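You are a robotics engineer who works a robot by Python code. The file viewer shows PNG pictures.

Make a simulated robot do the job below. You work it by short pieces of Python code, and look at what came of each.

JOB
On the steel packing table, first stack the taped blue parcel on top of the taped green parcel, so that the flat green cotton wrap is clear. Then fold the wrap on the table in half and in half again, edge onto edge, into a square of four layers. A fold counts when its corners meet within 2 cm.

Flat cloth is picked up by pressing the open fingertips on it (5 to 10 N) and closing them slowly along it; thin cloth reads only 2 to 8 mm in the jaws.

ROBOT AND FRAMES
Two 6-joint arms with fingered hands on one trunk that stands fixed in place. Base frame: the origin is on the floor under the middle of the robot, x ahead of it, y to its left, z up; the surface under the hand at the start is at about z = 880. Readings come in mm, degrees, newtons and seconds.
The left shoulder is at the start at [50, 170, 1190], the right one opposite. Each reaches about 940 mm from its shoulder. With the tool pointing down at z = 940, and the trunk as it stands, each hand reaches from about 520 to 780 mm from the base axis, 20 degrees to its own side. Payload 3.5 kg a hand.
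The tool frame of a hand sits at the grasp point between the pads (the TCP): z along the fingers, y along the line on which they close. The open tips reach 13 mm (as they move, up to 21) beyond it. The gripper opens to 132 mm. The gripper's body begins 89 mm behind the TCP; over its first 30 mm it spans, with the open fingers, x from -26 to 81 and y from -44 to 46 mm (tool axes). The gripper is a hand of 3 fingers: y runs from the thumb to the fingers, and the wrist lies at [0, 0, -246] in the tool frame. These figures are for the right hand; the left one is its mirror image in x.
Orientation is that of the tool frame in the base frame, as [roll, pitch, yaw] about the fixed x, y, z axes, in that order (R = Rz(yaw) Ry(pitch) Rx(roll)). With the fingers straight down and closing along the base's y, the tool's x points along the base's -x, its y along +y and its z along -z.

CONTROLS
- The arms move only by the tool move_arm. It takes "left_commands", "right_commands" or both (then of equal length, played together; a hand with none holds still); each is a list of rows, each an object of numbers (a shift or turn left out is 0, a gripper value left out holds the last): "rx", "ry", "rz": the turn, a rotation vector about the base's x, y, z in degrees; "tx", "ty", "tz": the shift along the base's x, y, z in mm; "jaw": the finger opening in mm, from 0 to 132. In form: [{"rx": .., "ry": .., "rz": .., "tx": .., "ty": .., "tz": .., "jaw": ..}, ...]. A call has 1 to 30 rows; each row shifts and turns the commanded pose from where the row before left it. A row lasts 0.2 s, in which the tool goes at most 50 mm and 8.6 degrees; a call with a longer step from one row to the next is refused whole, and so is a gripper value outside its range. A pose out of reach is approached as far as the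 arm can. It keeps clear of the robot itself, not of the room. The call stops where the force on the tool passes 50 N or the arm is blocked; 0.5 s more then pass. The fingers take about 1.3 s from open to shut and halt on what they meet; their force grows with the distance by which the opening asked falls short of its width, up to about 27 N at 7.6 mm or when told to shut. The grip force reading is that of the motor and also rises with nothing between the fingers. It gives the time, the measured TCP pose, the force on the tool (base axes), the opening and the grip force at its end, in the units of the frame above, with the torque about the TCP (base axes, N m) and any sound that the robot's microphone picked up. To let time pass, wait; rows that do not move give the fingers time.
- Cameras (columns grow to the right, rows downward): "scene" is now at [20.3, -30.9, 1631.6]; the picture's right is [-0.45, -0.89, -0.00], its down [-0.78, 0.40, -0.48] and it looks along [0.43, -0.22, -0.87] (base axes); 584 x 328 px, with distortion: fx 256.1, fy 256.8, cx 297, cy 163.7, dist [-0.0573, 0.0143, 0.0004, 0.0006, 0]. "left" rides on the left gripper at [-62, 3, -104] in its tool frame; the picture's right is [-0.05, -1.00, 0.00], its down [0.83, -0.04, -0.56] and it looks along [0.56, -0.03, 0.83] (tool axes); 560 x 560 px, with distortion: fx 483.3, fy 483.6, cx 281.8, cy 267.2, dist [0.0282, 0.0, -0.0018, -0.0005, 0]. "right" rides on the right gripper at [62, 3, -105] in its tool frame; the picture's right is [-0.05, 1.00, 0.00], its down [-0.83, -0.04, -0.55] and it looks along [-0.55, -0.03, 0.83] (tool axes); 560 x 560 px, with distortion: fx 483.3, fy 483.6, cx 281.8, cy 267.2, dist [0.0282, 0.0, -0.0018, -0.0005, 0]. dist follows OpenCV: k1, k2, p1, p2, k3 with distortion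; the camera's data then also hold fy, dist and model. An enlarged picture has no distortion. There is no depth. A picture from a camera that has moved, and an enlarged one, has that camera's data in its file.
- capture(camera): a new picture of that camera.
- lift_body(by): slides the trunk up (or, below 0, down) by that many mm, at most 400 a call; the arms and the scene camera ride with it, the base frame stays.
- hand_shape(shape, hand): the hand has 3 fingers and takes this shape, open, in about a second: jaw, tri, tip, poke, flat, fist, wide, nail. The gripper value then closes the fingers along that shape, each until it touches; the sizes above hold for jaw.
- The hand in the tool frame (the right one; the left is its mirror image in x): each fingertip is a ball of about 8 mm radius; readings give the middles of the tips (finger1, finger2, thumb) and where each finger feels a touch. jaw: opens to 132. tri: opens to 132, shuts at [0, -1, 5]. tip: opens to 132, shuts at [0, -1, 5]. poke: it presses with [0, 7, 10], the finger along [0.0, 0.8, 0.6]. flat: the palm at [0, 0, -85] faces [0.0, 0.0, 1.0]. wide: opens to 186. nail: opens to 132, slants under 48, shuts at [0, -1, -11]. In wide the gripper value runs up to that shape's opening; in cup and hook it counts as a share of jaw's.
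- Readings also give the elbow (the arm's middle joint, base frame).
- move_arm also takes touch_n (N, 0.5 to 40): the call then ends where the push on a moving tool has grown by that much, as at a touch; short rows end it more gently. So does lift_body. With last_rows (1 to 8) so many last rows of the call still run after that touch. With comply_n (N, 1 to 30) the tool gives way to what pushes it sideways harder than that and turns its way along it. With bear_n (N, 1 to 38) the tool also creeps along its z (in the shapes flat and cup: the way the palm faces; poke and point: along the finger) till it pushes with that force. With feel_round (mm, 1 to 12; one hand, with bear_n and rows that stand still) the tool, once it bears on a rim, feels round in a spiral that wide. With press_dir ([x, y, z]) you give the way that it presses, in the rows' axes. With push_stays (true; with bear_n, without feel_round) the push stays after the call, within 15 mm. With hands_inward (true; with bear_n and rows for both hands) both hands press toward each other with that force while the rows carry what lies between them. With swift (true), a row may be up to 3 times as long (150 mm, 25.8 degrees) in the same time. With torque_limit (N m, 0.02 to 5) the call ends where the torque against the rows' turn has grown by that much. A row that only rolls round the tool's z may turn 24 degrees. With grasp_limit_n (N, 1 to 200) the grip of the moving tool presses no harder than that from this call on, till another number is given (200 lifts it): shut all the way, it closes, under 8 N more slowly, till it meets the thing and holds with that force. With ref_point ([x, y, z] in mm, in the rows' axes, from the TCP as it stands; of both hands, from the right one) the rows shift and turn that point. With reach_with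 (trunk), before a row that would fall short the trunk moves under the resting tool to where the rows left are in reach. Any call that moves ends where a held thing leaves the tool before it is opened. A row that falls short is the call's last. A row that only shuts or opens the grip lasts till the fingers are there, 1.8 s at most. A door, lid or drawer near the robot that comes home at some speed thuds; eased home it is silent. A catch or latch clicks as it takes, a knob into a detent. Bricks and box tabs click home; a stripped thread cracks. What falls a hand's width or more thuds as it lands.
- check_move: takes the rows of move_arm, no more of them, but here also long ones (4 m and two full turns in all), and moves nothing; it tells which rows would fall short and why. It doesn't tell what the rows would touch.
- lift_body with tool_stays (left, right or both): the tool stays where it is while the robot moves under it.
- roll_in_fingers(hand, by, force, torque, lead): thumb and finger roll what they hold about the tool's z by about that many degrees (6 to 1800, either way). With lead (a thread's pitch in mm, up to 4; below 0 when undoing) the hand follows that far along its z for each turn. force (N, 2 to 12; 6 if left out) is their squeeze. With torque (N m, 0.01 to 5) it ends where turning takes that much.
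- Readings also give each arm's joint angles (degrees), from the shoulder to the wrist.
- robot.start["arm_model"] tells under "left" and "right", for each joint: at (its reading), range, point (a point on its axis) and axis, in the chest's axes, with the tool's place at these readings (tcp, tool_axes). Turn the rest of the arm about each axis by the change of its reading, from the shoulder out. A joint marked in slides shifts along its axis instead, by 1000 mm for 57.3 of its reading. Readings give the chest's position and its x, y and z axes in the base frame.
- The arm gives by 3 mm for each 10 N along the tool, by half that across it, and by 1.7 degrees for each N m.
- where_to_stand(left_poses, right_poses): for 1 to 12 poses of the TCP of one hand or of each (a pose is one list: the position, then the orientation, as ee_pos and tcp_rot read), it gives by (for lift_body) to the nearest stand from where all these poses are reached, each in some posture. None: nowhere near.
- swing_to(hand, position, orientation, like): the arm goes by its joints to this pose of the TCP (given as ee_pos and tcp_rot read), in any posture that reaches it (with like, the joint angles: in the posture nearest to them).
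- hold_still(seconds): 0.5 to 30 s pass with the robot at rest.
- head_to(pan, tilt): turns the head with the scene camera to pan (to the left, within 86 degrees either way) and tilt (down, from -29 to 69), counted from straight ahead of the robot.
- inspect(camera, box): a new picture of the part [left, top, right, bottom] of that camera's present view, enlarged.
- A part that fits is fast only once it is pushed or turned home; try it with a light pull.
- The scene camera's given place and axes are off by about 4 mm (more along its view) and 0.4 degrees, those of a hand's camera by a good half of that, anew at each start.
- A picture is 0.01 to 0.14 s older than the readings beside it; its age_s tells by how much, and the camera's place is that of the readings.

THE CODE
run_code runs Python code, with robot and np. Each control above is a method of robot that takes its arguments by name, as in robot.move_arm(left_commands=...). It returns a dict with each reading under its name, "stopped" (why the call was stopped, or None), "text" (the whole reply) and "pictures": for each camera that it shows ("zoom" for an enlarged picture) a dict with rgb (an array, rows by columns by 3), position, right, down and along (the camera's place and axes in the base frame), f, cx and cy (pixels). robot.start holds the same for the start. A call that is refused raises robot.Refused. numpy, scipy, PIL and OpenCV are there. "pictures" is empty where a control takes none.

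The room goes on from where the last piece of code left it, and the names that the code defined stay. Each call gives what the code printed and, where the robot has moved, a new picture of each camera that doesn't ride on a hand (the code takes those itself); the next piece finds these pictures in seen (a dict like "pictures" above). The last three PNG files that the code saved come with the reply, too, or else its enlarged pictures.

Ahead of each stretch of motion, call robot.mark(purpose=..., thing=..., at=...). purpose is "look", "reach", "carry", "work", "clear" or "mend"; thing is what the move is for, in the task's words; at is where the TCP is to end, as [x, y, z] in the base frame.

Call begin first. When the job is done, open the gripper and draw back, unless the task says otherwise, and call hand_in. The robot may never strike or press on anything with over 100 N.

Request:
begin()

```text
The code runs in /workdir/runs/start0.
t: 0.0
left_ee_pos: [565.5, 9.7, 1153.7]
left_tcp_rot: [179.9, 0.0, -180.0]
left_wrist_force: [1.8, -0.3, -0.7]
left_moment: [0.0, 0.03, 0.03]
left_opening: 131.7
left_finger_force: 0.0
left_shape: jaw
left_fingertips: [[-11.5, 74.2, 5.3], [12.5, 73.9, 4.6], [0.2, -75.0, 3.8]]
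left_joint angles: [-17.3, 111.5, 0.0, 9.1, 0.0, -111.5, 107.3]
left_elbow: [472.8, 39.5, 1363.6]
right_ee_pos: [419.4, -492.0, 1135.1]
right_tcp_rot: [179.9, 0.0, -179.9]
right_wrist_force: [-0.3, -0.1, 0.4]
right_moment: [-0.01, -0.02, -0.05]
right_opening: 132.1
right_finger_force: 0.0
right_shape: jaw
right_fingertips: [[11.5, 74.3, 4.4], [-11.6, 74.9, 5.2], [-0.1, -75.0, 4.6]]
right_joint angles: [41.2, 111.6, 0.0, 6.1, 0.0, -111.6, -131.2]
right_elbow: [346.6, -431.3, 1348.3]
trunk travel left (down, up): [-675.0, 35.0]
chest position: [0.9, -0.4, 1189.1]
chest axes: [[1.0, 0.0002, -0.0008], [-0.0002, 1.0, 0.0006], [0.0008, -0.0006, 1.0]]
head pan, tilt: [-26.9, 60.9]
at 0 s; pictures: scene
```

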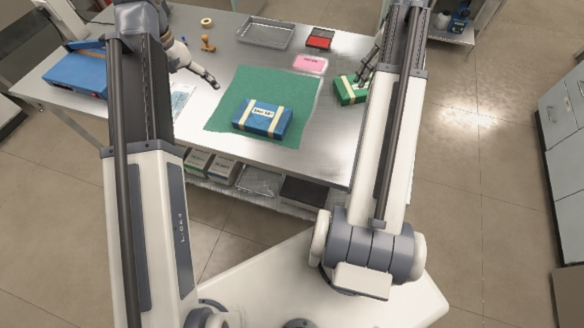

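```python
import json
print(robot.start.keys())
print(robot.start['arm_model'])
from PIL import Image
def save(p,name,scale=1):
    im=Image.fromarray(p['rgb'])
    if scale!=1: im=im.resize((int(im.width*scale),int(im.height*scale)),Image.LANCZOS)
    im.save(name)
def info(p): return {k:v for k,v in p.items() if k!='rgb'}
s0=robot.start['pictures']['scene']; print(info(s0))
z=robot.inspect(camera='scene',box=[190,40,390,160]); print(z['text']); z0=z['pictures']['zoom']; print(info(z0),z0['rgb'].shape); save(z0,'z.png')
l0=robot.capture(camera='left')['pictures']['left']; save(l0,'l.png'); print(info(l0))
r0=robot.capture(camera='right')['pictures']['right']; save(r0,'r.png'); print(info(r0))
```

```text
dict_keys(['stopped', 'text', 't', 'left_ee_pos', 'left_tcp_rot', 'left_wrist_force', 'left_moment', 'left_opening', 'left_finger_force', 'left_shape', 'left_fingertips', 'left_joint angles', 'left_elbow', 'right_ee_pos', 'right_tcp_rot', 'right_wrist_force', 'right_moment', 'right_opening', 'right_finger_force', 'right_shape', 'right_fingertips', 'right_joint angles', 'right_elbow', 'trunk travel left (down, up)', 'chest position', 'chest axes', 'head pan, tilt', 'pictures', 'arm_model'])
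{'left': {'at': [-17.29, 111.46, 0.0, 9.06, 0.0, -111.46, 107.3], 'range': [[-107.0, 107.0], [38.0, 138.0], [0.0, 0.0], [0.0, 16.0], [-164.0, 164.0], [-115.0, 115.0], [-172.0, 172.0]], 'point': [[49.2, 170.6, -129.3], [49.1, 170.7, 0.7], [315.6, 87.8, 110.7], [473.8, 38.6, 176.0], [473.8, 38.6, 176.0], [562.6, 10.9, 212.7], [562.7, 10.9, 147.7]], 'axis': [[-0.0008, 0.0006, 1.0], [-0.2972, -0.9548, 0.0003], [0.0, 0.0, 0.0], [0.8883, -0.2764, 0.3667], [-0.8883, 0.2764, -0.3667], [-0.2972, -0.9548, 0.0003], [-0.0007, 0.0006, 1.0]], 'slides': [False, False, False, True, False, False, False], 'tcp': [562.8, 10.8, -33.6], 'tool_axes': [[-1.0, -0.0002, -0.0007], [-0.0002, 1.0, -0.0006], [0.0007, -0.0006, -1.0]]}, 'right': {'at': [41.21, 111.57, 0.0, 6.05, 0.0, -111.57, -131.22], 'range': [[-107.0, 107.0], [38.0, 138.0], [0.0, 0.0], [0.0, 16.0], [-164.0, 164.0], [-115.0, 115.0], [-172.0, 172.0]], 'point': [[49.2, -169.4, -129.1], [49.1, -169.3, 0.9], [258.8, -353.0, 111.5], [346.7, -430.0, 157.8], [346.7, -430.0, 157.8], [416.6, -491.2, 194.7], [416.7, -491.3, 129.7]], 'axis': [[0.0008, -0.0006, -1.0], [-0.6589, -0.7523, -0.0001], [0.0, 0.0, 0.0], [0.6993, -0.6125, 0.3686], [0.6993, -0.6125, 0.3686], [-0.6589, -0.7522, 0.0], [0.0008, -0.0006, -1.0]], 'slides': [False, False, False, True, False, False, False], 'tcp': [416.8, -491.4, -51.7], 'tool_axes': [[-1.0, -0.0002, -0.0008], [-0.0002, 1.0, -0.0006], [0.0008, -0.0006, -1.0]]}}
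{'position': array([  20.3,  -30.9, 1631.6]), 'right': array([-4.528e-01, -8.916e-01, -2.000e-04]), 'down': array([-0.7797,  0.3961, -0.485 ]), 'along': array([ 0.4325, -0.2195, -0.8745]), 'f': 256.1, 'cx': 297.0, 'cy': 163.7, 'fy': 256.8, 'dist': array([-0.0573,  0.0143,  0.0004,  0.0006,  0.    ]), 'model': 'radial', 'age_s': 0.04}
2.67 times; it has an f, cx and cy of its own
{'position': array([  20.3,  -30.9, 1631.6]), 'right': array([-4.528e-01, -8.916e-01, -2.000e-04]), 'down': array([-0.7797,  0.3961, -0.485 ]), 'along': array([ 0.4325, -0.2195, -0.8745]), 'f': 683.5, 'cx': 311.6, 'cy': 337.0, 'age_s': 0.04} (327, 584, 3)
{'position': array([ 627.2,   11.1, 1258.7]), 'right': array([ 5.300e-02, -9.986e-01, -4.000e-04]), 'down': array([-0.8313, -0.0444,  0.5539]), 'along': array([-0.5532, -0.029 , -0.8325]), 'f': 483.3, 'cx': 281.8, 'cy': 267.2, 'fy': 483.6, 'dist': array([ 0.0282,  0.    , -0.0018, -0.0005,  0.    ]), 'model': 'radial', 'age_s': 0.038}
{'position': array([ 355.7, -490.3, 1240.1]), 'right': array([ 5.050e-02,  9.988e-01, -2.000e-04]), 'down': array([ 0.8312, -0.0419,  0.5545]), 'along': array([ 0.5538, -0.0282, -0.8322]), 'f': 483.3, 'cx': 281.8, 'cy': 267.2, 'fy': 483.6, 'dist': array([ 0.0282,  0.    , -0.0018, -0.0005,  0.    ]), 'model': 'radial', 'age_s': 0.018}
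at 0 s; pictures: z.png, l.png, r.png
```

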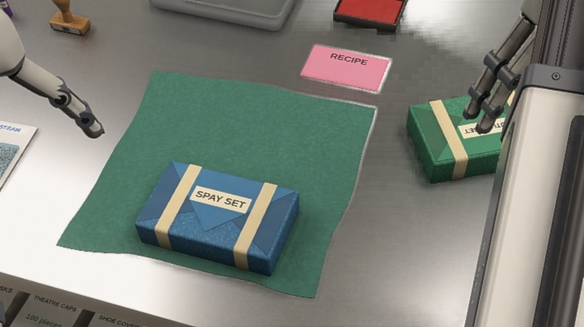

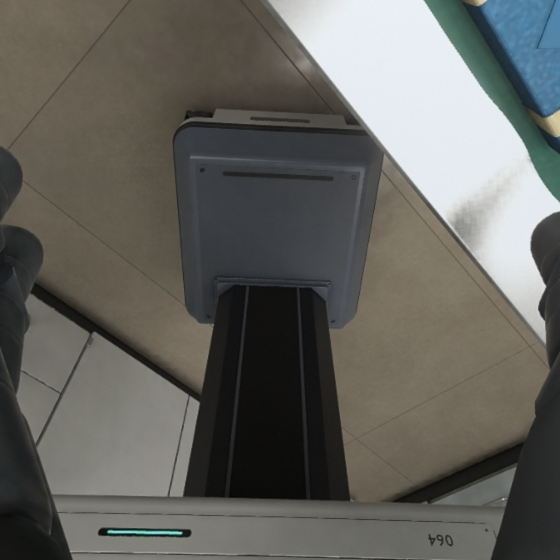

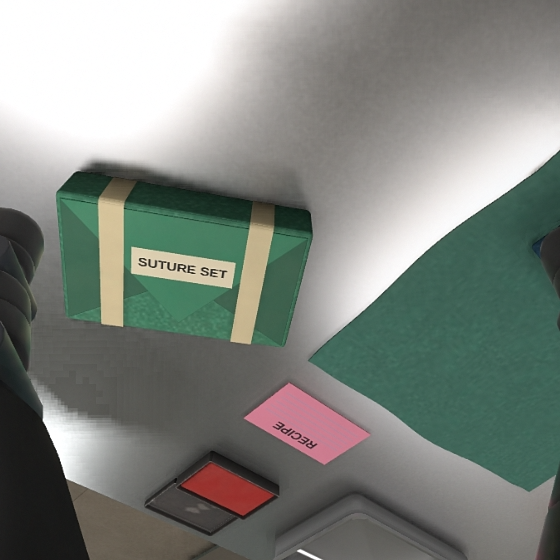

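```python
import cv2
def ray(p,u,v):
    fy=p.get('fy',p['f'])
    if 'dist' in p and p['dist'] is not None:
        K=np.array([[p['f'],0,p['cx']],[0,fy,p['cy']],[0,0,1.]])
        x,y=cv2.undistortPoints(np.array([[[u,v]]],float),K,np.array(p['dist'],float))[0,0]
    else:
        x,y=(u-p['cx'])/p['f'],(v-p['cy'])/fy
    d=x*np.array(p['right'])+y*np.array(p['down'])+np.array(p['along'])
    return np.array(p['position'],float),d/np.linalg.norm(d)
def onz(p,u,v,z=880):
    o,d=ray(p,u,v); return o+d*(z-o[2])/d[2]
def proj(p,P):
    q=np.array(P,float)-p['position']
    x,y,zz=q@p['right'],q@p['down'],q@p['along']
    x/=zz;y/=zz
    if 'dist' in p:
        k1,k2,p1,p2,k3=p['dist']; r2=x*x+y*y; c=1+k1*r2+k2*r2*r2+k3*r2**3
        x,y=x*c+2*p1*x*y+p2*(r2+2*x*x), y*c+p1*(r2+2*y*y)+2*p2*x*y
    return np.array([p['f']*x+p['cx'],p.get('fy',p['f'])*y+p['cy']])
def tri(*obs):
    A=np.zeros((3,3));b=np.zeros(3);rs=[]
    for p,u,v in obs:
        o,d=ray(p,u,v);M=np.eye(3)-np.outer(d,d);A+=M;b+=M@o;rs.append((o,d))
    X=np.linalg.solve(A,b)
    return X,[round(float(np.linalg.norm(np.cross(X-o,d))),1) for o,d in rs]
np.set_printoptions(precision=1,suppress=True)
def zoom(cam,box,name=None,scale=1):
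    p=robot.inspect(camera=cam,box=box)['pictures']['zoom']
    if name: save(p,name,scale)
    return p
zb=zoom('scene',[220,88,310,148],'zb.png',2)
zg=zoom('scene',[300,55,390,115],'zg.png',2)
zr=zoom('right',[40,130,340,430],'zr.png',2)
print(zb['rgb'].shape,zg['rgb'].shape,zr['rgb'].shape)
for n,(u,v) in dict(A=(57,245),B=(314,298),C=(376,108),D=(153,70)).items(): print(n,onz(z0,u,v))
print(onz(r0,309,359),onz(r0,529,491))
print(tri((z0,376,108),(r0,309,359)),tri((z0,153,70),(r0,529,491)))
```

```text
(327, 584, 3) (327, 584, 3) (560, 560, 3)
A [676.2  24.2 880. ]
B [ 442.2 -248.6  880. ]
C [ 707.6 -491.4  880. ]
D [ 944.3 -214.5  880. ]
[ 709.6 -480.4  880. ] [ 954.1 -204.9  880. ]
(array([ 692. , -480.8,  897.4]), [0.3, 0.3]) (array([ 935.4, -212.9,  889.4]), [1.7, 1.7])
at 0 s; pictures: zb.png, zg.png, zr.png
```

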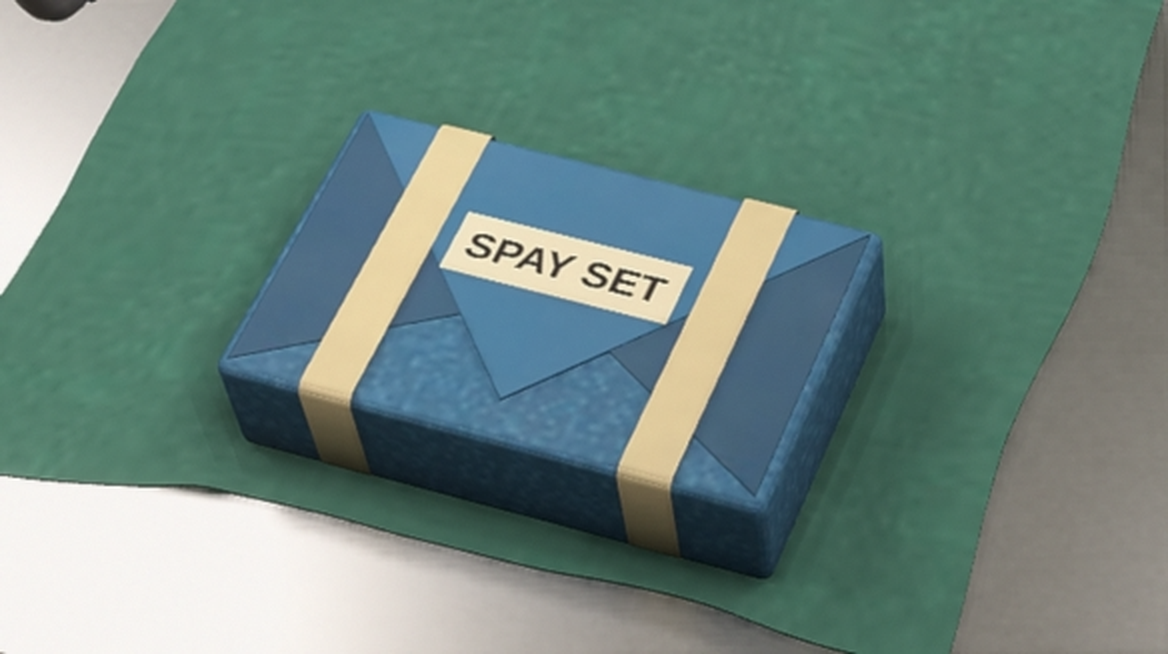

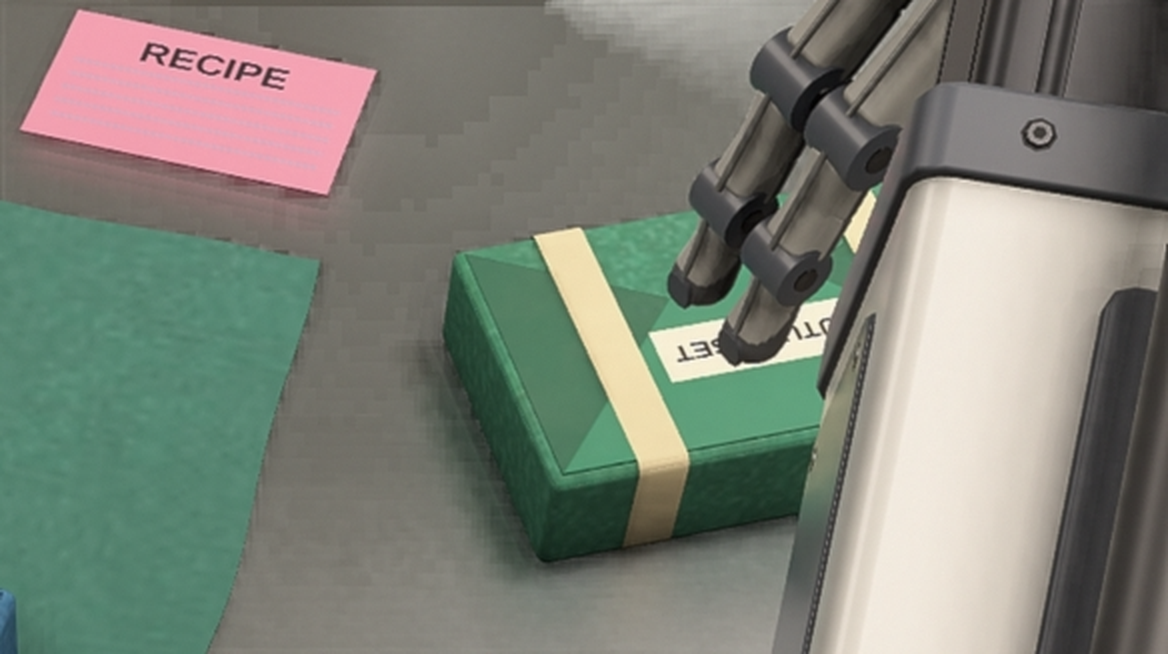

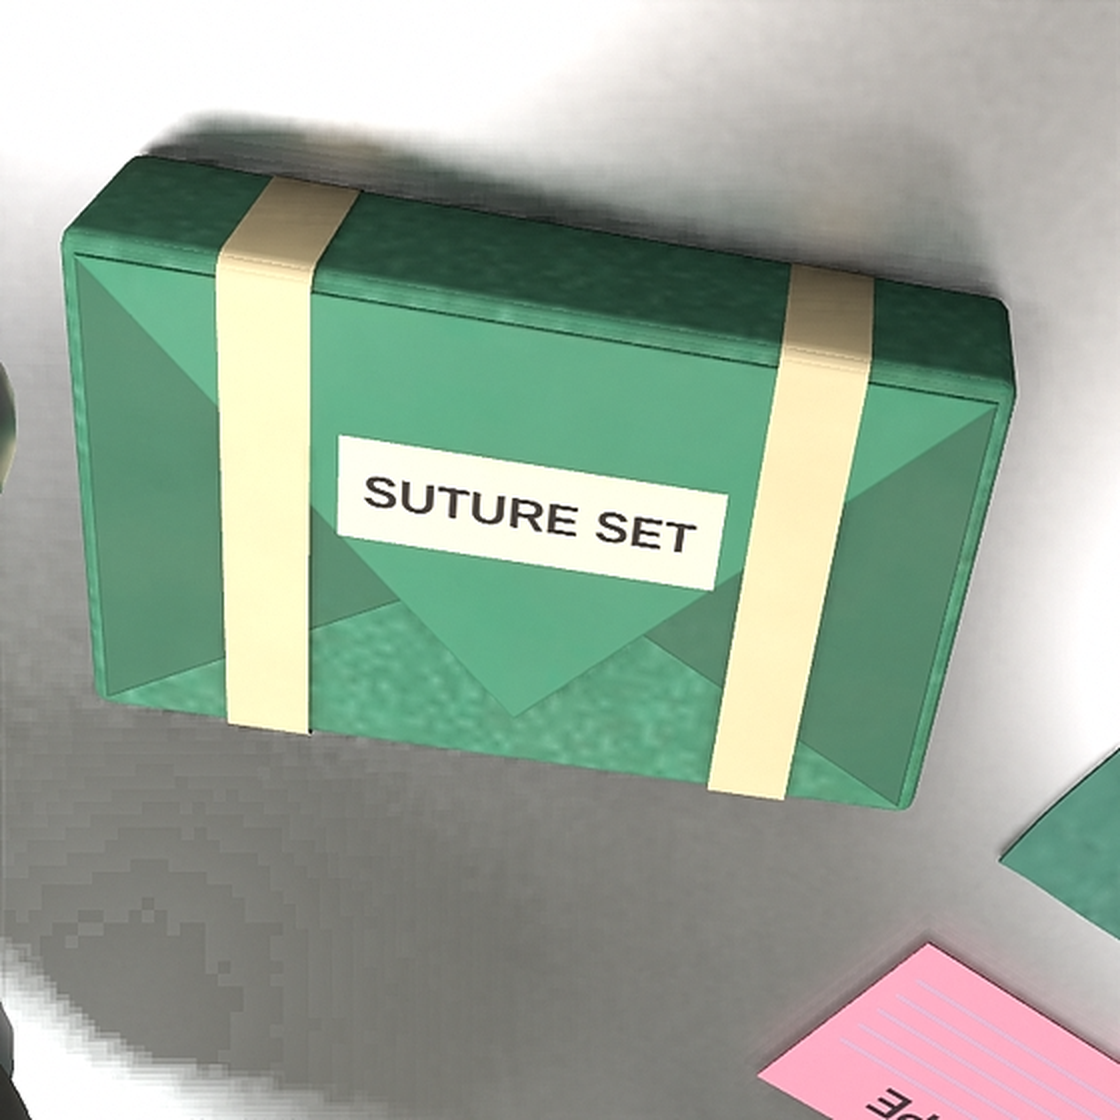

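```python
def h(p,u,v,s=2): return (p,(u+.5)/s-.5,(v+.5)/s-.5)
for n,a,b in [('g near',(565,472),(997,403)),('g far',(466,255),(900,806)),('card1',(328,195),(929,942)),('card2',(377,70),(758,1074)),('cloth',(319,261),(1000,859)),('label',(672,382),(728,494)),('label2',(650,333),(713,590)),('tape bottom',(625,545),(874,279))]:
    print(n,tri(h(zg,*a),h(zr,*b)))
```

```text
g near (array([ 532.3, -480.9,  936. ]), [1.2, 1.2])
g far (array([ 636.5, -504.7,  936.2]), [0.9, 0.9])
card1 (array([ 723.7, -501.2,  896.3]), [0.8, 0.8])
card2 (array([ 774.5, -552.4,  897.8]), [0.2, 0.2])
cloth (array([ 695.6, -481.4,  894.6]), [0.7, 0.7])
label (array([ 549.2, -534.7,  938.4]), [1.2, 1.2])
label2 (array([ 571.5, -540. ,  939.6]), [1.2, 1.2])
tape bottom (array([ 521.5, -505. ,  899.4]), [2.3, 2.3])
at 0 s; pictures: none, as the robot has not moved
```

```python
zl=zoom('left',[400,0,560,200],'zl.png',2)
zs=zoom('scene',[130,0,400,200],'zs.png',2)
zs2=zoom('scene',[190,90,310,170],'zs2.png',2)
print(zl['rgb'].shape)
```

```text
(560, 560, 3)
at 0 s; pictures: zl.png, zs.png, zs2.png
```

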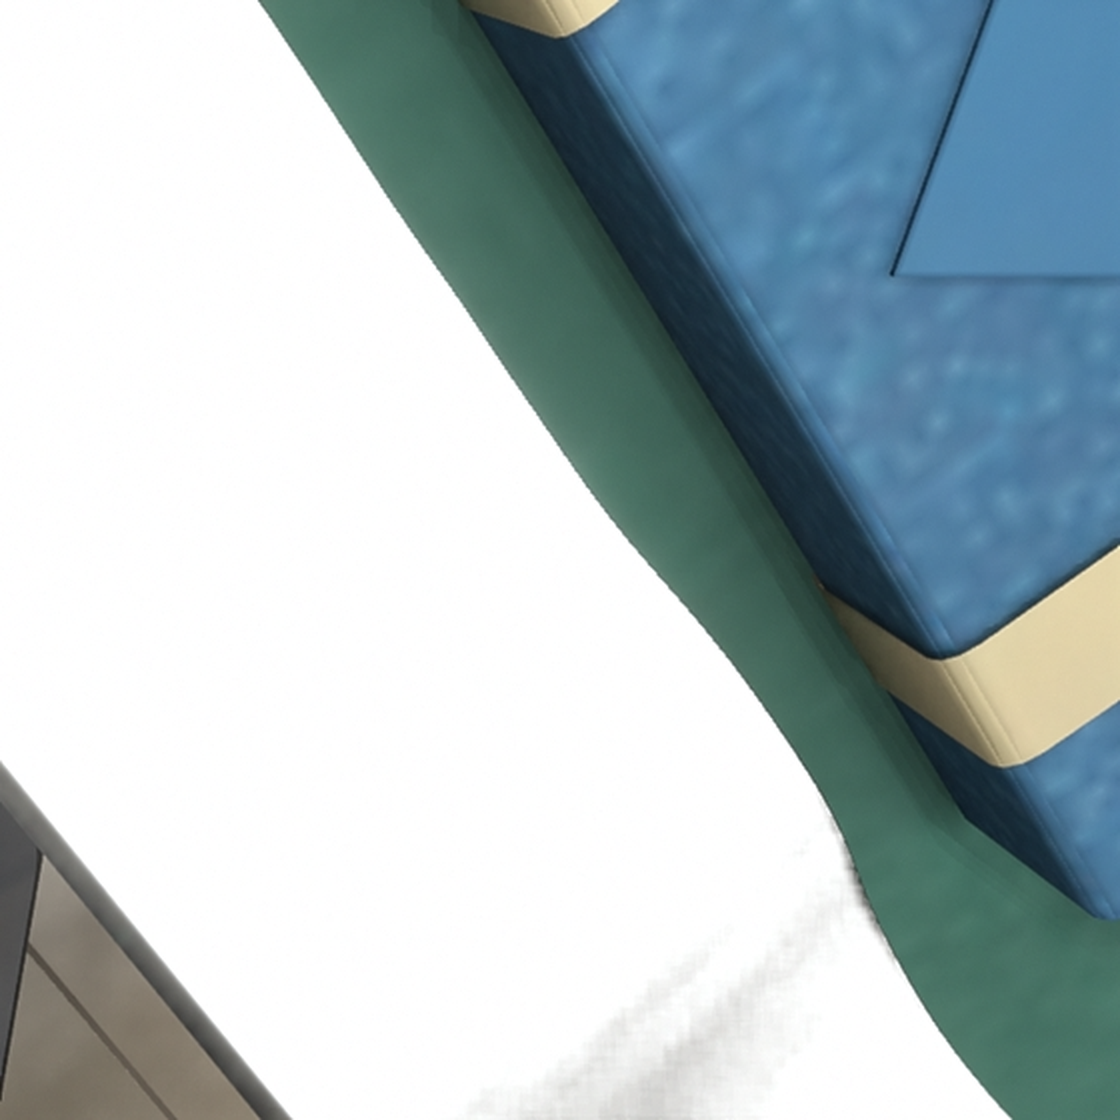

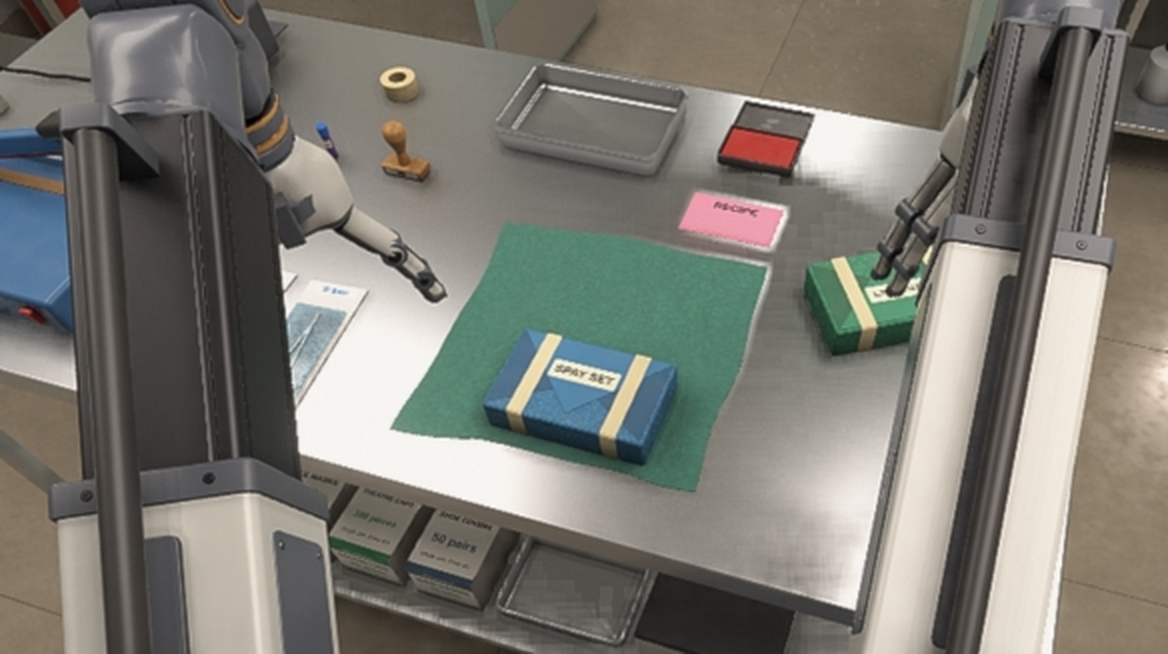

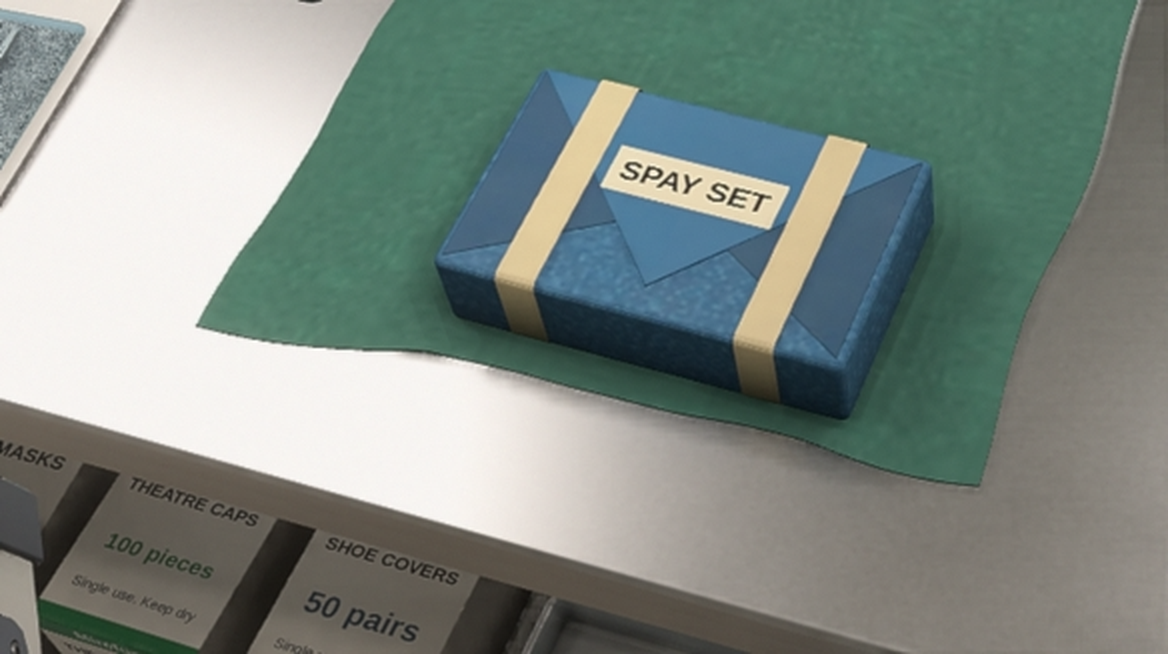

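```python
for n,a,b in [('flap',(502,398),(892,274)),('t1',(619,472),(940,658)),('t2',(671,484),(1008,765)),('tb',(628,545),(820,585)),('cb',(768,577),(965,820)),('t3',(352,402),(562,37))]:
    print(n,tri(h(zb,*a),h(zl,*b)))
for zt in (925,935):
    c=[onz(*h(zb,*a),zt) for a in [(221,362),(765,505),(880,234),(368,111)]]
    print(zt,np.array(c),np.mean(c,0),[np.linalg.norm(c[i]-c[(i+1)%4]) for i in range(4)], np.degrees(np.arctan2(*(c[0]-c[1])[1::-1])),np.degrees(np.arctan2(*(c[3]-c[2])[1::-1])))
    c=[onz(*h(zr,*a),zt) for a in [(64,238),(1014,390),(908,810),(97,695)]]
    print(zt,np.array(c),np.mean(c,0),[np.linalg.norm(c[i]-c[(i+1)%4]) for i in range(4)], np.degrees(np.arctan2(*(c[1]-c[0])[1::-1])))
for zt in (880,890):
  print([onz(*h(zs,*a),zt) for a in [(391,429),(695,490),(768,266),(505,224)]])
  print('table edge',[onz(*h(zs,*a),zt) for a in [(300,455),(857,610),(940,130),(270,10)]])
```

```text
flap (array([ 578. , -157.1,  915.9]), [0.2, 0.2])
t1 (array([ 534.4, -179. ,  914.9]), [0.4, 0.4])
t2 (array([ 521.8, -191.6,  916.1]), [0.3, 0.3])
tb (array([ 533.1, -178.4,  877.9]), [0.7, 0.7])
cb (array([ 501.2, -213.1,  875.6]), [1.0, 1.0])
t3 (array([ 599.9, -113.2,  914. ]), [0.4, 0.4])
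925 [[ 625.4  -80.5  925. ]
 [ 495.2 -212.7  925. ]
 [ 577.2 -293.5  925. ]
 [ 705.  -162.   925. ]] [ 600.7 -187.2  925. ] [np.float64(185.59386330033314), np.float64(115.1141154310624), np.float64(183.3400852657603), np.float64(113.89855106123493)] 45.42242427262597 45.80897651832957
925 [[ 495.  -656.6  925. ]
 [ 537.3 -476.8  925. ]
 [ 649.6 -503.5  925. ]
 [ 605.7 -683.5  925. ]] [ 571.9 -580.1  925. ] [np.float64(184.71364697721216), np.float64(115.43243849802829), np.float64(185.3154691676364), np.float64(113.93076083453374)] 76.74959451475893
935 [[ 616.9  -79.8  935. ]
 [ 488.4 -210.2  935. ]
 [ 569.3 -289.8  935. ]
 [ 695.3 -160.2  935. ]] [ 592.5 -185.   935. ] [np.float64(182.96728725589023), np.float64(113.48498840826217), np.float64(180.74540531577784), np.float64(112.28662704395163)] 45.422424272625975 45.80897651832958
935 [[ 490.5 -651.4  935. ]
 [ 531.5 -477.3  935. ]
 [ 640.3 -503.1  935. ]
 [ 597.7 -677.4  935. ]] [ 565.  -577.3  935. ] [np.float64(178.85158264915077), np.float64(111.76907961202296), np.float64(179.434305436515), np.float64(110.31505912604332)] 76.74959451475894
[array([676.4,  24.2, 880. ]), array([ 444.3, -249.7,  880. ]), array([ 709.5, -492.1,  880. ]), array([ 940.7, -213.8,  880. ])]
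table edge [array([687.6, 126.3, 880. ]), array([ 241.9, -330.7,  880. ]), array([ 840.3, -857.8,  880. ]), array([1608.5,  -47.8,  880. ])]
[array([667.7,  23.5, 890. ]), array([ 438.6, -246.8,  890. ]), array([ 700.3, -486. ,  890. ]), array([ 928.4, -211.3,  890. ])]
table edge [array([678.7, 124.2, 890. ]), array([ 238.9, -326.7,  890. ]), array([ 829.4, -846.8,  890. ]), array([1587.4,  -47.6,  890. ])]
at 0 s; pictures: none, as the robot has not moved
```

```python
import time
from scipy.optimize import least_squares
from scipy.spatial.transform import Rotation as Rot
ERR={'scene':np.zeros(6),'left':np.zeros(6),'right':np.zeros(6)}
def corr(p,cam,e=None):
    e=ERR[cam] if e is None else e
    R=np.stack([p['right'],p['down'],p['along']],1).astype(float)
    q=dict(p); q['position']=np.array(p['position'])+R@e[:3]
    R2=R@Rot.from_rotvec(np.radians(e[3:])).as_matrix()
    q['right'],q['down'],q['along']=R2.T
    return q
PTS=[] # (name, [(cam,p,u,v)], zgroup)
for n,a,b,g in [('g near',(565,472),(997,403),'gt'),('g far',(466,255),(900,806),'gt'),('card1',(328,195),(929,942),'t'),('card2',(377,70),(758,1074),'t'),('cloth',(319,261),(1000,859),'c'),('label',(672,382),(728,494),'gt'),('label2',(650,333),(713,590),'gt')]:
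    PTS.append((n,[('scene',)+h(zg,*a),('right',)+h(zr,*b)],g))
for n,a,b,g in [('flap',(502,398),(892,274),'bt'),('t1',(619,472),(940,658),None),('t2',(671,484),(1008,765),None),('tb',(628,545),(820,585),'c'),('t3',(352,402),(562,37),None)]:
    PTS.append((n,[('scene',)+h(zb,*a),('left',)+h(zl,*b)],g))
PTS.append(('D',[('scene',)+h(zs,505,224),('right',r0,529,491)],'c'))
KNOWN=[]
def BA(zt=(880,4),verbose=True):
    cams=['scene','left','right']
    X0=[tri(*[o[1:] for o in obs])[0] for n,obs,g in PTS]
    def res(x):
        E={c:x[6*i:6*i+6] for i,c in enumerate(cams)}
        Z={'t':x[18],'c':x[18]+1.5,'gt':x[19],'bt':x[20]}
        r=[E['scene']/[3,3,5,.3,.3,.3],E['left']/[2,2,3,.2,.2,.2],E['right']/[2,2,3,.2,.2,.2],[(x[18]-zt[0])/zt[1]]]
        for i,(n,obs,g) in enumerate(PTS):
            X=x[21+3*i:24+3*i]
            for c,p,u,v in obs:
                o,d=ray(corr(p,c,E[c]),u,v); r.append(np.cross(X-o,d)/0.6)
            if g: r.append([(X[2]-Z[g])/(1.5 if g=='c' else .7)])
        for c,p,u,v,X,s in KNOWN:
            o,d=ray(corr(p,c,E[c]),u,v); r.append(np.cross(X-o,d)/s)
        return np.concatenate(r)
    s=least_squares(res,np.concatenate([np.zeros(18),[880,920,920],np.ravel(X0)]))
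    for i,c in enumerate(cams): ERR[c]=s.x[6*i:6*i+6]
    if verbose:
        print('cost',s.cost,'Z',s.x[18:21]); 
        for c in cams: print(c,np.round(ERR[c],2).tolist())
        for i,(n,obs,g) in enumerate(PTS): print(n,s.x[21+3*i:24+3*i])
BA()
def Rtool(rpy): return Rot.from_euler('xyz',rpy,degrees=True).as_matrix()
st=robot.start
for hnd in ('left','right'):
    for t in st[hnd+'_fingertips']:
        P=np.array(st[hnd+'_ee_pos'])+Rtool(st[hnd+'_tcp_rot'])@t
        print(hnd,P,proj(zg,P)*2+.5,proj(corr(zg,'scene'),P)*2+.5,proj(zs,P)*2+.5,proj(corr(zs,'scene'),P)*2+.5)
```

```text
cost 9.719865265854573 Z [882.7 924.5 922.2]
scene [-0.16, 0.56, 2.26, 0.1, -0.44, 0.4]
left [-0.96, 0.21, 1.11, -0.03, -0.16, -0.01]
right [-0.99, 0.49, 0.6, 0.12, -0.08, -0.12]
g near [ 540.4 -481.8  924.5]
g far [ 647.7 -506.7  924.4]
card1 [ 737.7 -503.5  883. ]
card2 [ 791.3 -556.7  883. ]
cloth [ 706.9 -482.5  883.5]
label [ 559.4 -538.   924.4]
label2 [ 583.3 -543.9  924.5]
flap [ 577.8 -151.6  922.2]
t1 [ 534.9 -173.4  920.4]
t2 [ 522.5 -185.9  921.3]
tb [ 533.6 -172.5  884.1]
t3 [ 599.3 -108.3  921.3]
D [ 944.7 -210.   883. ]
left [ 577.    83.9 1148.5] [-1445.9   514.3] [-1427.2   527.8] [243.2 342.5] [248.8 346.4]
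left [ 553.    83.6 1149.2] [-1423.9   582.1] [-1405.    595.2] [249.8 362.6] [255.4 366.5]
left [ 565.3  -65.3 1149.8] [-818.7  333.5] [-803.4  341.6] [429.4 288.8] [434.  291.2]
right [ 407.8 -417.7 1130.8] [734.6 335. ] [753.4 328.7] [890.6 289.2] [896.1 287.3]
right [ 430.9 -417.1 1130. ] [681.7 280.1] [699.7 274.2] [874.9 272.9] [880.2 271.2]
right [ 419.6 -567.  1130.4] [1176.6  124.4] [1197.1  113.1] [1021.8  226.7] [1027.8  223.3]
at 0 s; pictures: none, as the robot has not moved
```

```python
def tipsW(r,hnd): return [np.array(r[hnd+'_ee_pos'])+Rtool(r[hnd+'_tcp_rot'])@t for t in r[hnd+'_fingertips']]
tr=tipsW(st,'right'); tl=tipsW(st,'left')
KNOWN+= [('scene',)+h(zg,752,335)+(tr[0],1.5),('scene',)+h(zg,699,278)+(tr[1],1.5),('scene',)+h(zs,434,290)+(tl[2],2)]
BA(verbose=True)
def S(p,u,v,z,s=2,cam='scene'): return onz(corr(p,cam),(u+.5)/s-.5,(v+.5)/s-.5,z)
cb=np.array([S(zb,*a,920) for a in [(221,362),(765,505),(880,234),(368,111)]])
cg=np.array([S(zr,*a,922,cam='right') for a in [(64,238),(1014,390),(908,810),(97,695)]])
for c in (cb,cg): print(c,c.mean(0),[round(np.linalg.norm(c[i]-c[(i+1)%4]),1) for i in range(4)],np.degrees(np.arctan2(*(c[0]-c[1]+c[3]-c[2])[1::-1])))
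CL=np.array([S(zs,*a,883) for a in [(391,429),(695,490),(768,266),(505,224)]]);print(CL)
print([S(zs,*a,882) for a in [(300,455),(857,610)]])
def rows_between(P0,R0,P1,R1,n):
    rv=Rot.from_matrix(R1@R0.T).as_rotvec(degrees=True)/n; d=(np.array(P1)-P0)/n
    return [dict(tx=d[0],ty=d[1],tz=d[2],rx=rv[0],ry=rv[1],rz=rv[2]) for i in range(n)]
def Rdown(yaw): # yaw = azimuth of the tool's y axis
    return Rot.from_euler('z',yaw-90,degrees=True).as_matrix()@np.diag([-1.,1,-1])
P0=np.array(st['right_ee_pos']);R0=Rtool(st['right_tcp_rot'])
for yb in (-44.4,135.6):
    rows=rows_between(P0,R0,[604,-184,1000],Rdown(yb),4)+[dict(tz=-95),dict(tz=95)]+rows_between(np.array([604,-184,1000]),Rdown(yb),[573,-581,1000],Rdown(yb+31),3)+[dict(tz=-55)]
    print(yb,robot.check_move(right_commands=rows)['text'])
```

```text
cost 10.200297016715263 Z [883.  925.  922.5]
scene [-0.07, 0.3, 1.71, 0.1, -0.43, 0.34]
left [-0.86, 0.26, 0.93, -0.03, -0.14, -0.01]
right [-1.15, 0.94, 0.47, 0.11, -0.09, -0.15]
g near [ 540.7 -482.1  925. ]
g far [ 648.  -506.9  924.9]
card1 [ 738.2 -503.7  883.3]
card2 [ 791.9 -557.   883.3]
cloth [ 707.3 -482.7  883.8]
label [ 559.7 -538.3  924.9]
label2 [ 583.6 -544.2  925.1]
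flap [ 577.9 -151.8  922.5]
t1 [ 535.  -173.5  920.6]
t2 [ 522.6 -186.1  921.6]
tb [ 533.7 -172.7  884.4]
t3 [ 599.4 -108.4  921.5]
D [ 945.2 -210.   883.1]
[[ 635.7  -76.8  920. ]
 [ 502.8 -209.5  920. ]
 [ 585.1 -290.9  920. ]
 [ 715.7 -159.1  920. ]] [ 609.8 -184.1  920. ] [np.float64(187.9), np.float64(115.8), np.float64(185.5), np.float64(114.8)] 45.11747712662104
[[ 496.9 -660.2  922. ]
 [ 539.1 -478.5  922. ]
 [ 652.3 -505.3  922. ]
 [ 608.7 -687.2  922. ]] [ 574.3 -582.8  922. ] [np.float64(186.5), np.float64(116.3), np.float64(187.1), np.float64(115.0)] -103.27467882631912
[[ 681.1   28.6  883. ]
 [ 446.7 -243.7  883. ]
 [ 709.9 -485.2  883. ]
 [ 944.6 -209.6  883. ]]
[array([694.1, 131. , 882. ]), array([ 244.9, -323.7,  882. ])]
-44.4 every row is in reach
right fingertips at the last pose, as now bent (base frame): [[646.0, -587.0, 942.0], [641.0, -610.0, 942.0], [499.0, -563.0, 943.0]]
135.6 right hand would fall short: row 8, 9, 10 (row 8: joint 6 at its end (1 is at the shoulder); short by 67.0 mm and 5.0 degrees; another posture of the arm reaches the last pose; with reach_with the robot looks for a place from which the rows are in reach)
right fingertips at the last pose, as now bent (base frame): [[497.0, -575.0, 942.0], [502.0, -552.0, 942.0], [645.0, -599.0, 943.0]]
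at 0 s; pictures: scene
```

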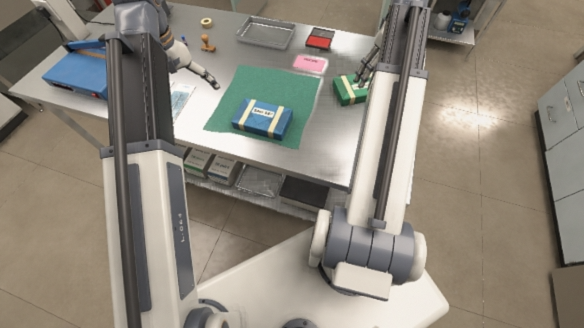

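```python
za=zoom('scene',[150,25,240,100],'za.png',2)
zc=zoom('scene',[330,25,410,100],'zc.png',2)
```

```text
at 0 s; pictures: za.png, zc.png
```

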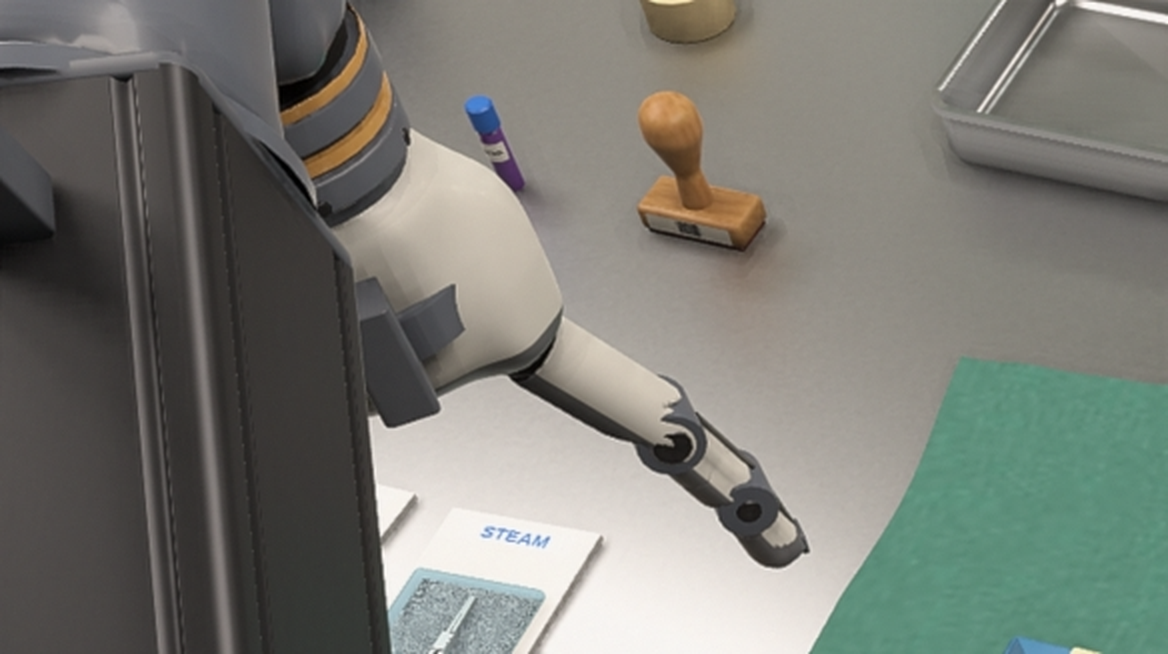

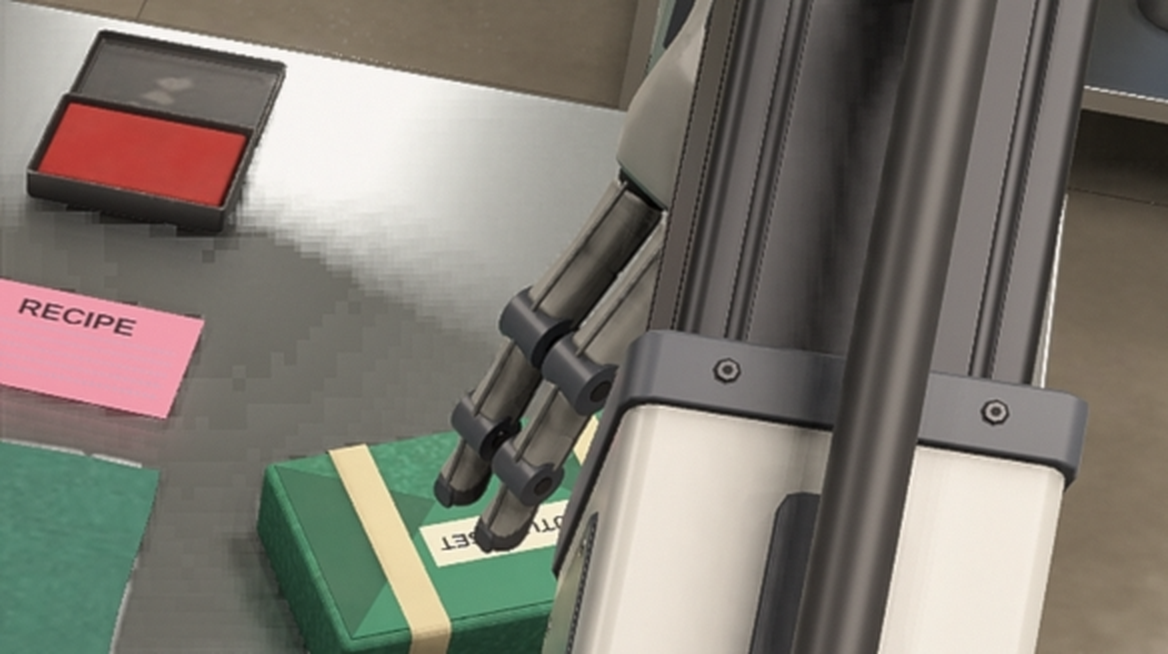

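```python
p=corr(za,'scene')
for n,(u,v) in dict(tip=(772,538),dip=(750,512),pip=(673,448),mcp=(540,345)).items():
    o,d=ray(p,(u+.5)/2-.5,(v+.5)/2-.5)
    x=565.3-(0 if n in('tip','mcp') else 9)
    P=o+d*(x-o[0])/d[0]
    print(n,P-np.array(st['left_ee_pos']))
```

```text
tip [ -0.2 -74.2  -3.7]
dip [ -9.2 -70.3  16.2]
pip [ -9.2 -56.6  46.5]
mcp [ -0.2 -34.6  84.2]
at 0 s; pictures: none, as the robot has not moved
```

```python
LAST=dict(st)
def upd(r,show=True):
    global LAST
    LAST={**LAST,**{k:v for k,v in r.items() if k not in('pictures',)}}
    if show: print(r['text'])
    return r
def pose(hnd): return np.array(LAST[hnd+'_ee_pos'],float),Rtool(LAST[hnd+'_tcp_rot'])
def rows_from(poses,jaws=None):
    rows=[]
    for i in range(1,len(poses)):
        (Pa,Ra),(Pb,Rb)=poses[i-1],poses[i]
        rv=Rot.from_matrix(Rb@Ra.T).as_rotvec(degrees=True); d=np.array(Pb)-Pa
        r=dict(tx=float(d[0]),ty=float(d[1]),tz=float(d[2]),rx=float(rv[0]),ry=float(rv[1]),rz=float(rv[2]))
        if jaws is not None and jaws[i-1] is not None: r['jaw']=float(jaws[i-1])
        rows.append(r)
    return rows
def slerp(R0,R1,s): return Rot.from_rotvec(Rot.from_matrix(R1@R0.T).as_rotvec()*s).as_matrix()@R0
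def bez(pts,s):
    pts=[np.array(p,float) for p in pts]
    while len(pts)>1: pts=[a*(1-s)+b*s for a,b in zip(pts[:-1],pts[1:])]
    return pts[0]
def ease(n,k=.6):
    s=np.linspace(0,1,n+1); return (1-k)*s+k*(s*s*(3-2*s))
def path(hnd,pts,R1,n,k=.6,kr=0,start=None):
    P0,R0=pose(hnd) if start is None else start
    R1=R0 if R1 is None else R1
    return [(bez([P0]+list(pts),s),slerp(R0,R1,sr)) for s,sr in zip(ease(n,k),ease(n,kr))]
def maxstep(rows): return max(np.linalg.norm([r.get(k,0) for k in('tx','ty','tz')]) for r in rows),max(np.linalg.norm([r.get(k,0) for k in('rx','ry','rz')]) for r in rows)
rows=rows_from(path('right',[[590,-230,1110],[609.5,-184,975]],Rdown(-44.9),17))
print(maxstep(rows),robot.check_move(right_commands=rows)['text'])
robot.mark(purpose='reach',thing='taped blue parcel',at=[609.5,-184,910])
r=upd(robot.move_arm(right_commands=rows))
r1=robot.capture(camera='right')['pictures']['right']; save(r1,'r.png',2)
```

```text
(np.float64(34.3297673656529), np.float64(7.941177533733802)) every row is in reach
right fingertips at the last pose, as now bent (base frame): [[669.0, -228.0, 971.0], [652.0, -245.0, 971.0], [555.0, -131.0, 973.0]]
t: 4.4
left_ee_pos: [565.8, 9.9, 1153.4]
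left_tcp_rot: [179.8, -0.1, -180.0]
left_wrist_force: [-0.2, 0.0, -0.3]
left_moment: [-0.01, 0.03, 0.04]
left_opening: 131.7
left_finger_force: 0.1
left_shape: jaw
left_fingertips: [[-11.5, 74.2, 5.3], [12.5, 73.9, 4.6], [0.2, -75.0, 3.8]]
left_joint angles: [-17.3, 111.4, 0.0, 9.1, 0.0, -111.5, 107.3]
left_elbow: [472.8, 39.5, 1363.6]
right_ee_pos: [605.3, -186.2, 976.4]
right_tcp_rot: [-179.7, 0.0, 45.0]
right_wrist_force: [0.2, -0.3, -1.2]
right_moment: [-0.01, -0.06, 0.01]
right_opening: 132.1
right_finger_force: 0.0
right_shape: jaw
right_fingertips: [[11.5, 74.3, 4.4], [-11.6, 74.9, 5.2], [-0.1, -75.0, 4.6]]
right_joint angles: [1.7, 93.5, 0.0, 7.9, 0.1, -93.7, 43.3]
right_elbow: [504.9, -181.9, 1218.6]
right joints allow a turn about the tool's z of: [120.0, -210.0]
trunk travel left (down, up): [-675.0, 35.0]
chest position: [1.2, -0.0, 1189.1]
chest axes: [[1.0, 0.0, -0.001], [0.0, 1.0, 0.0002], [0.001, -0.0002, 1.0]]
head pan, tilt: [-26.9, 60.9]
at 4 s; pictures: scene, r.png
```

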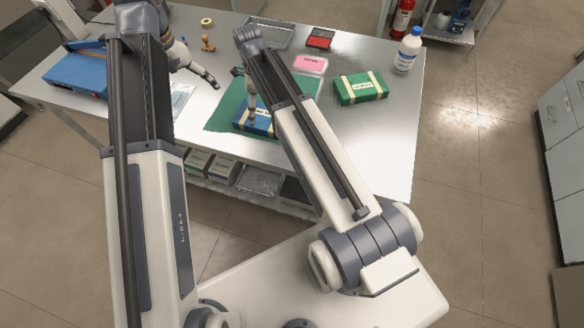

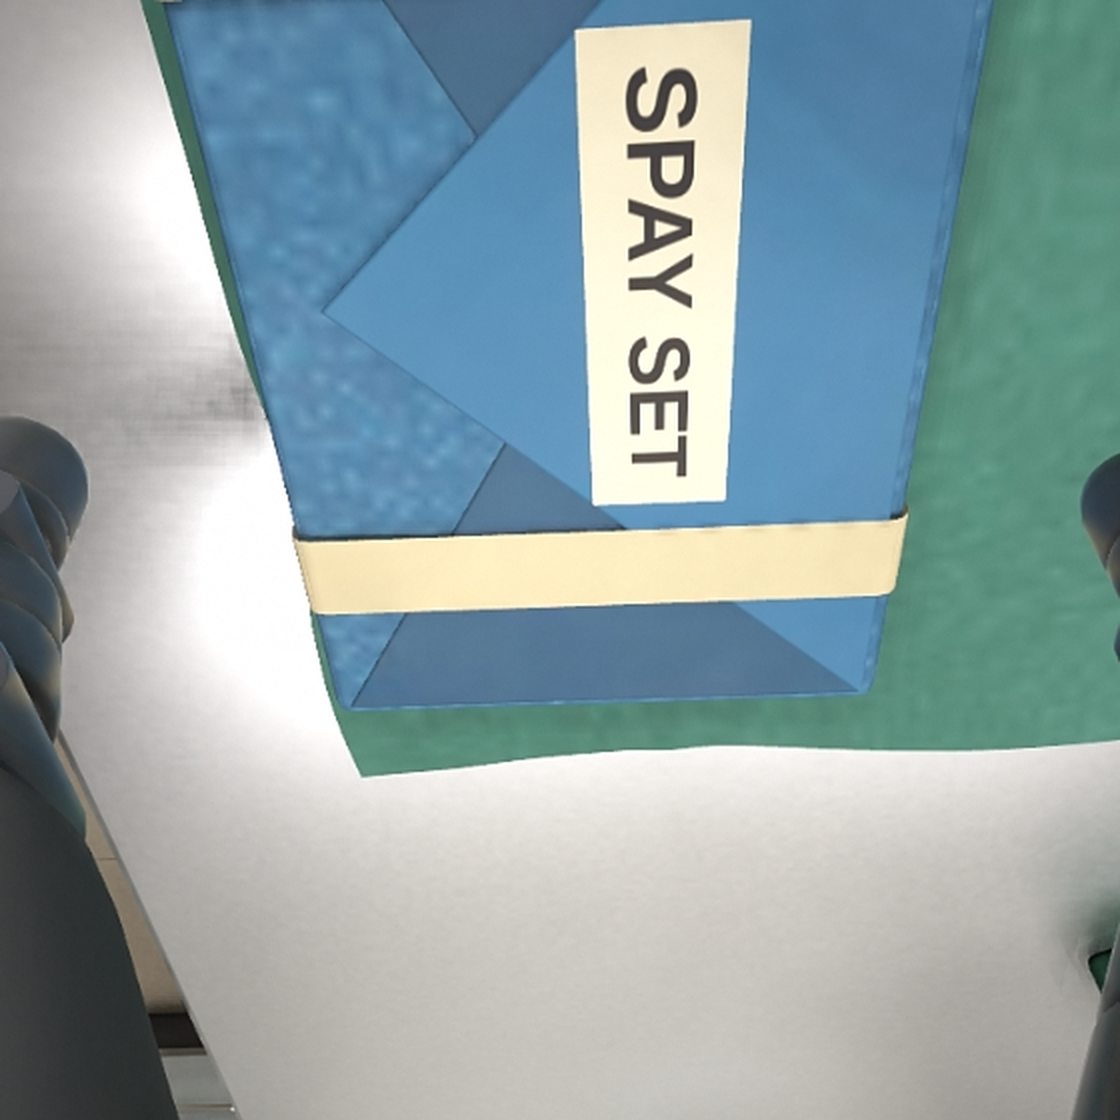

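```python
for n,a,b,g in [('flap2',(502,398),(322,313),'bt'),('lab1',(468,212),(750,20),'bt'),('lab2',(441,267),(576,30),'bt'),('lab3',(692,267),(725,499),'bt'),('lab4',(669,324),(593,505),'bt'),('fc1',(756,495),(353,706),'bt'),('fc2',(870,235),(860,691),'bt')]:
    PTS.append((n,[('scene',)+h(zb,*a),('right',)+h(r1,*b)],g))
PTS.append(('B',[('scene',)+h(zs2,979,486),('right',)+h(r1,362,776)],'c'))
BA()
U=np.array([.698,.716,0]);V=np.array([.716,-.698,0])
e=[S(r1,*a,919,cam='right') for a in [(162,8),(293,538),(340,705),(993,0),(906,513),(873,688)]]
vb=np.array([np.cos(np.radians(-44.9)),np.sin(np.radians(-44.9)),0]);ub=np.array([-vb[1],vb[0],0])
for P in e: print(P,(P-[609.5,-184,0])@vb,(P-[609.5,-184,0])@ub)
print(r1['position'], S(seen['scene'],402,72,882,s=1))
zg2=zoom('scene',[320,20,440,120],'zg2.png',2)
```

```text
cost 13.185804133871184 Z [881.1 923.3 923.1]
scene [-0.39, 0.54, 2.13, 0.15, -0.38, 0.35]
left [-0.33, 0.1, 0.79, 0.0, -0.12, -0.01]
right [-2.52, 1.14, 1.72, 0.07, -0.18, -0.15]
g near [ 542.3 -484.   923.3]
g far [ 649.9 -509.   923.2]
card1 [ 740.5 -506.   881.4]
card2 [ 794.4 -559.5  881.5]
cloth [ 709.5 -484.9  881.9]
label [ 561.3 -540.4  923.3]
label2 [ 585.3 -546.4  923.4]
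flap [ 578.2 -152.4  922.8]
t1 [ 535.4 -174.3  920.5]
t2 [ 523.  -186.8  921.4]
tb [ 534.2 -173.6  883.7]
t3 [ 599.8 -109.1  921.3]
D [ 948.2 -211.6  881.1]
flap2 [ 577.5 -152.3  923.2]
lab1 [ 655.2 -172.8  923.1]
lab2 [ 637.5 -155.5  923. ]
lab3 [ 598.6 -229.3  923.3]
lab4 [ 580.5 -212.3  923.1]
fc1 [ 505.8 -208.7  923. ]
fc2 [ 584.5 -287.6  922.9]
B [ 445.7 -244.3  881.3]
[ 598.5 -109.2  919. ] -60.64945045836595 45.21461617474076
[ 532.1 -174.7  919. ] -61.44204478234705 -48.046827888200525
[ 500.4 -208.   919. ] -60.3067123985449 -93.99283221790562
[ 680.2 -198.   919. ] 59.901549858788755 39.979897518920666
[ 618.6 -260.5  919. ] 60.450018475132005 -47.74017484466142
[ 585.5 -292.7  919. ] 59.76016341931933 -93.97297443604062
[ 653.8 -143.9 1081. ] [ 586.7 -811.4  882. ]
at 4 s; pictures: zg2.png
```

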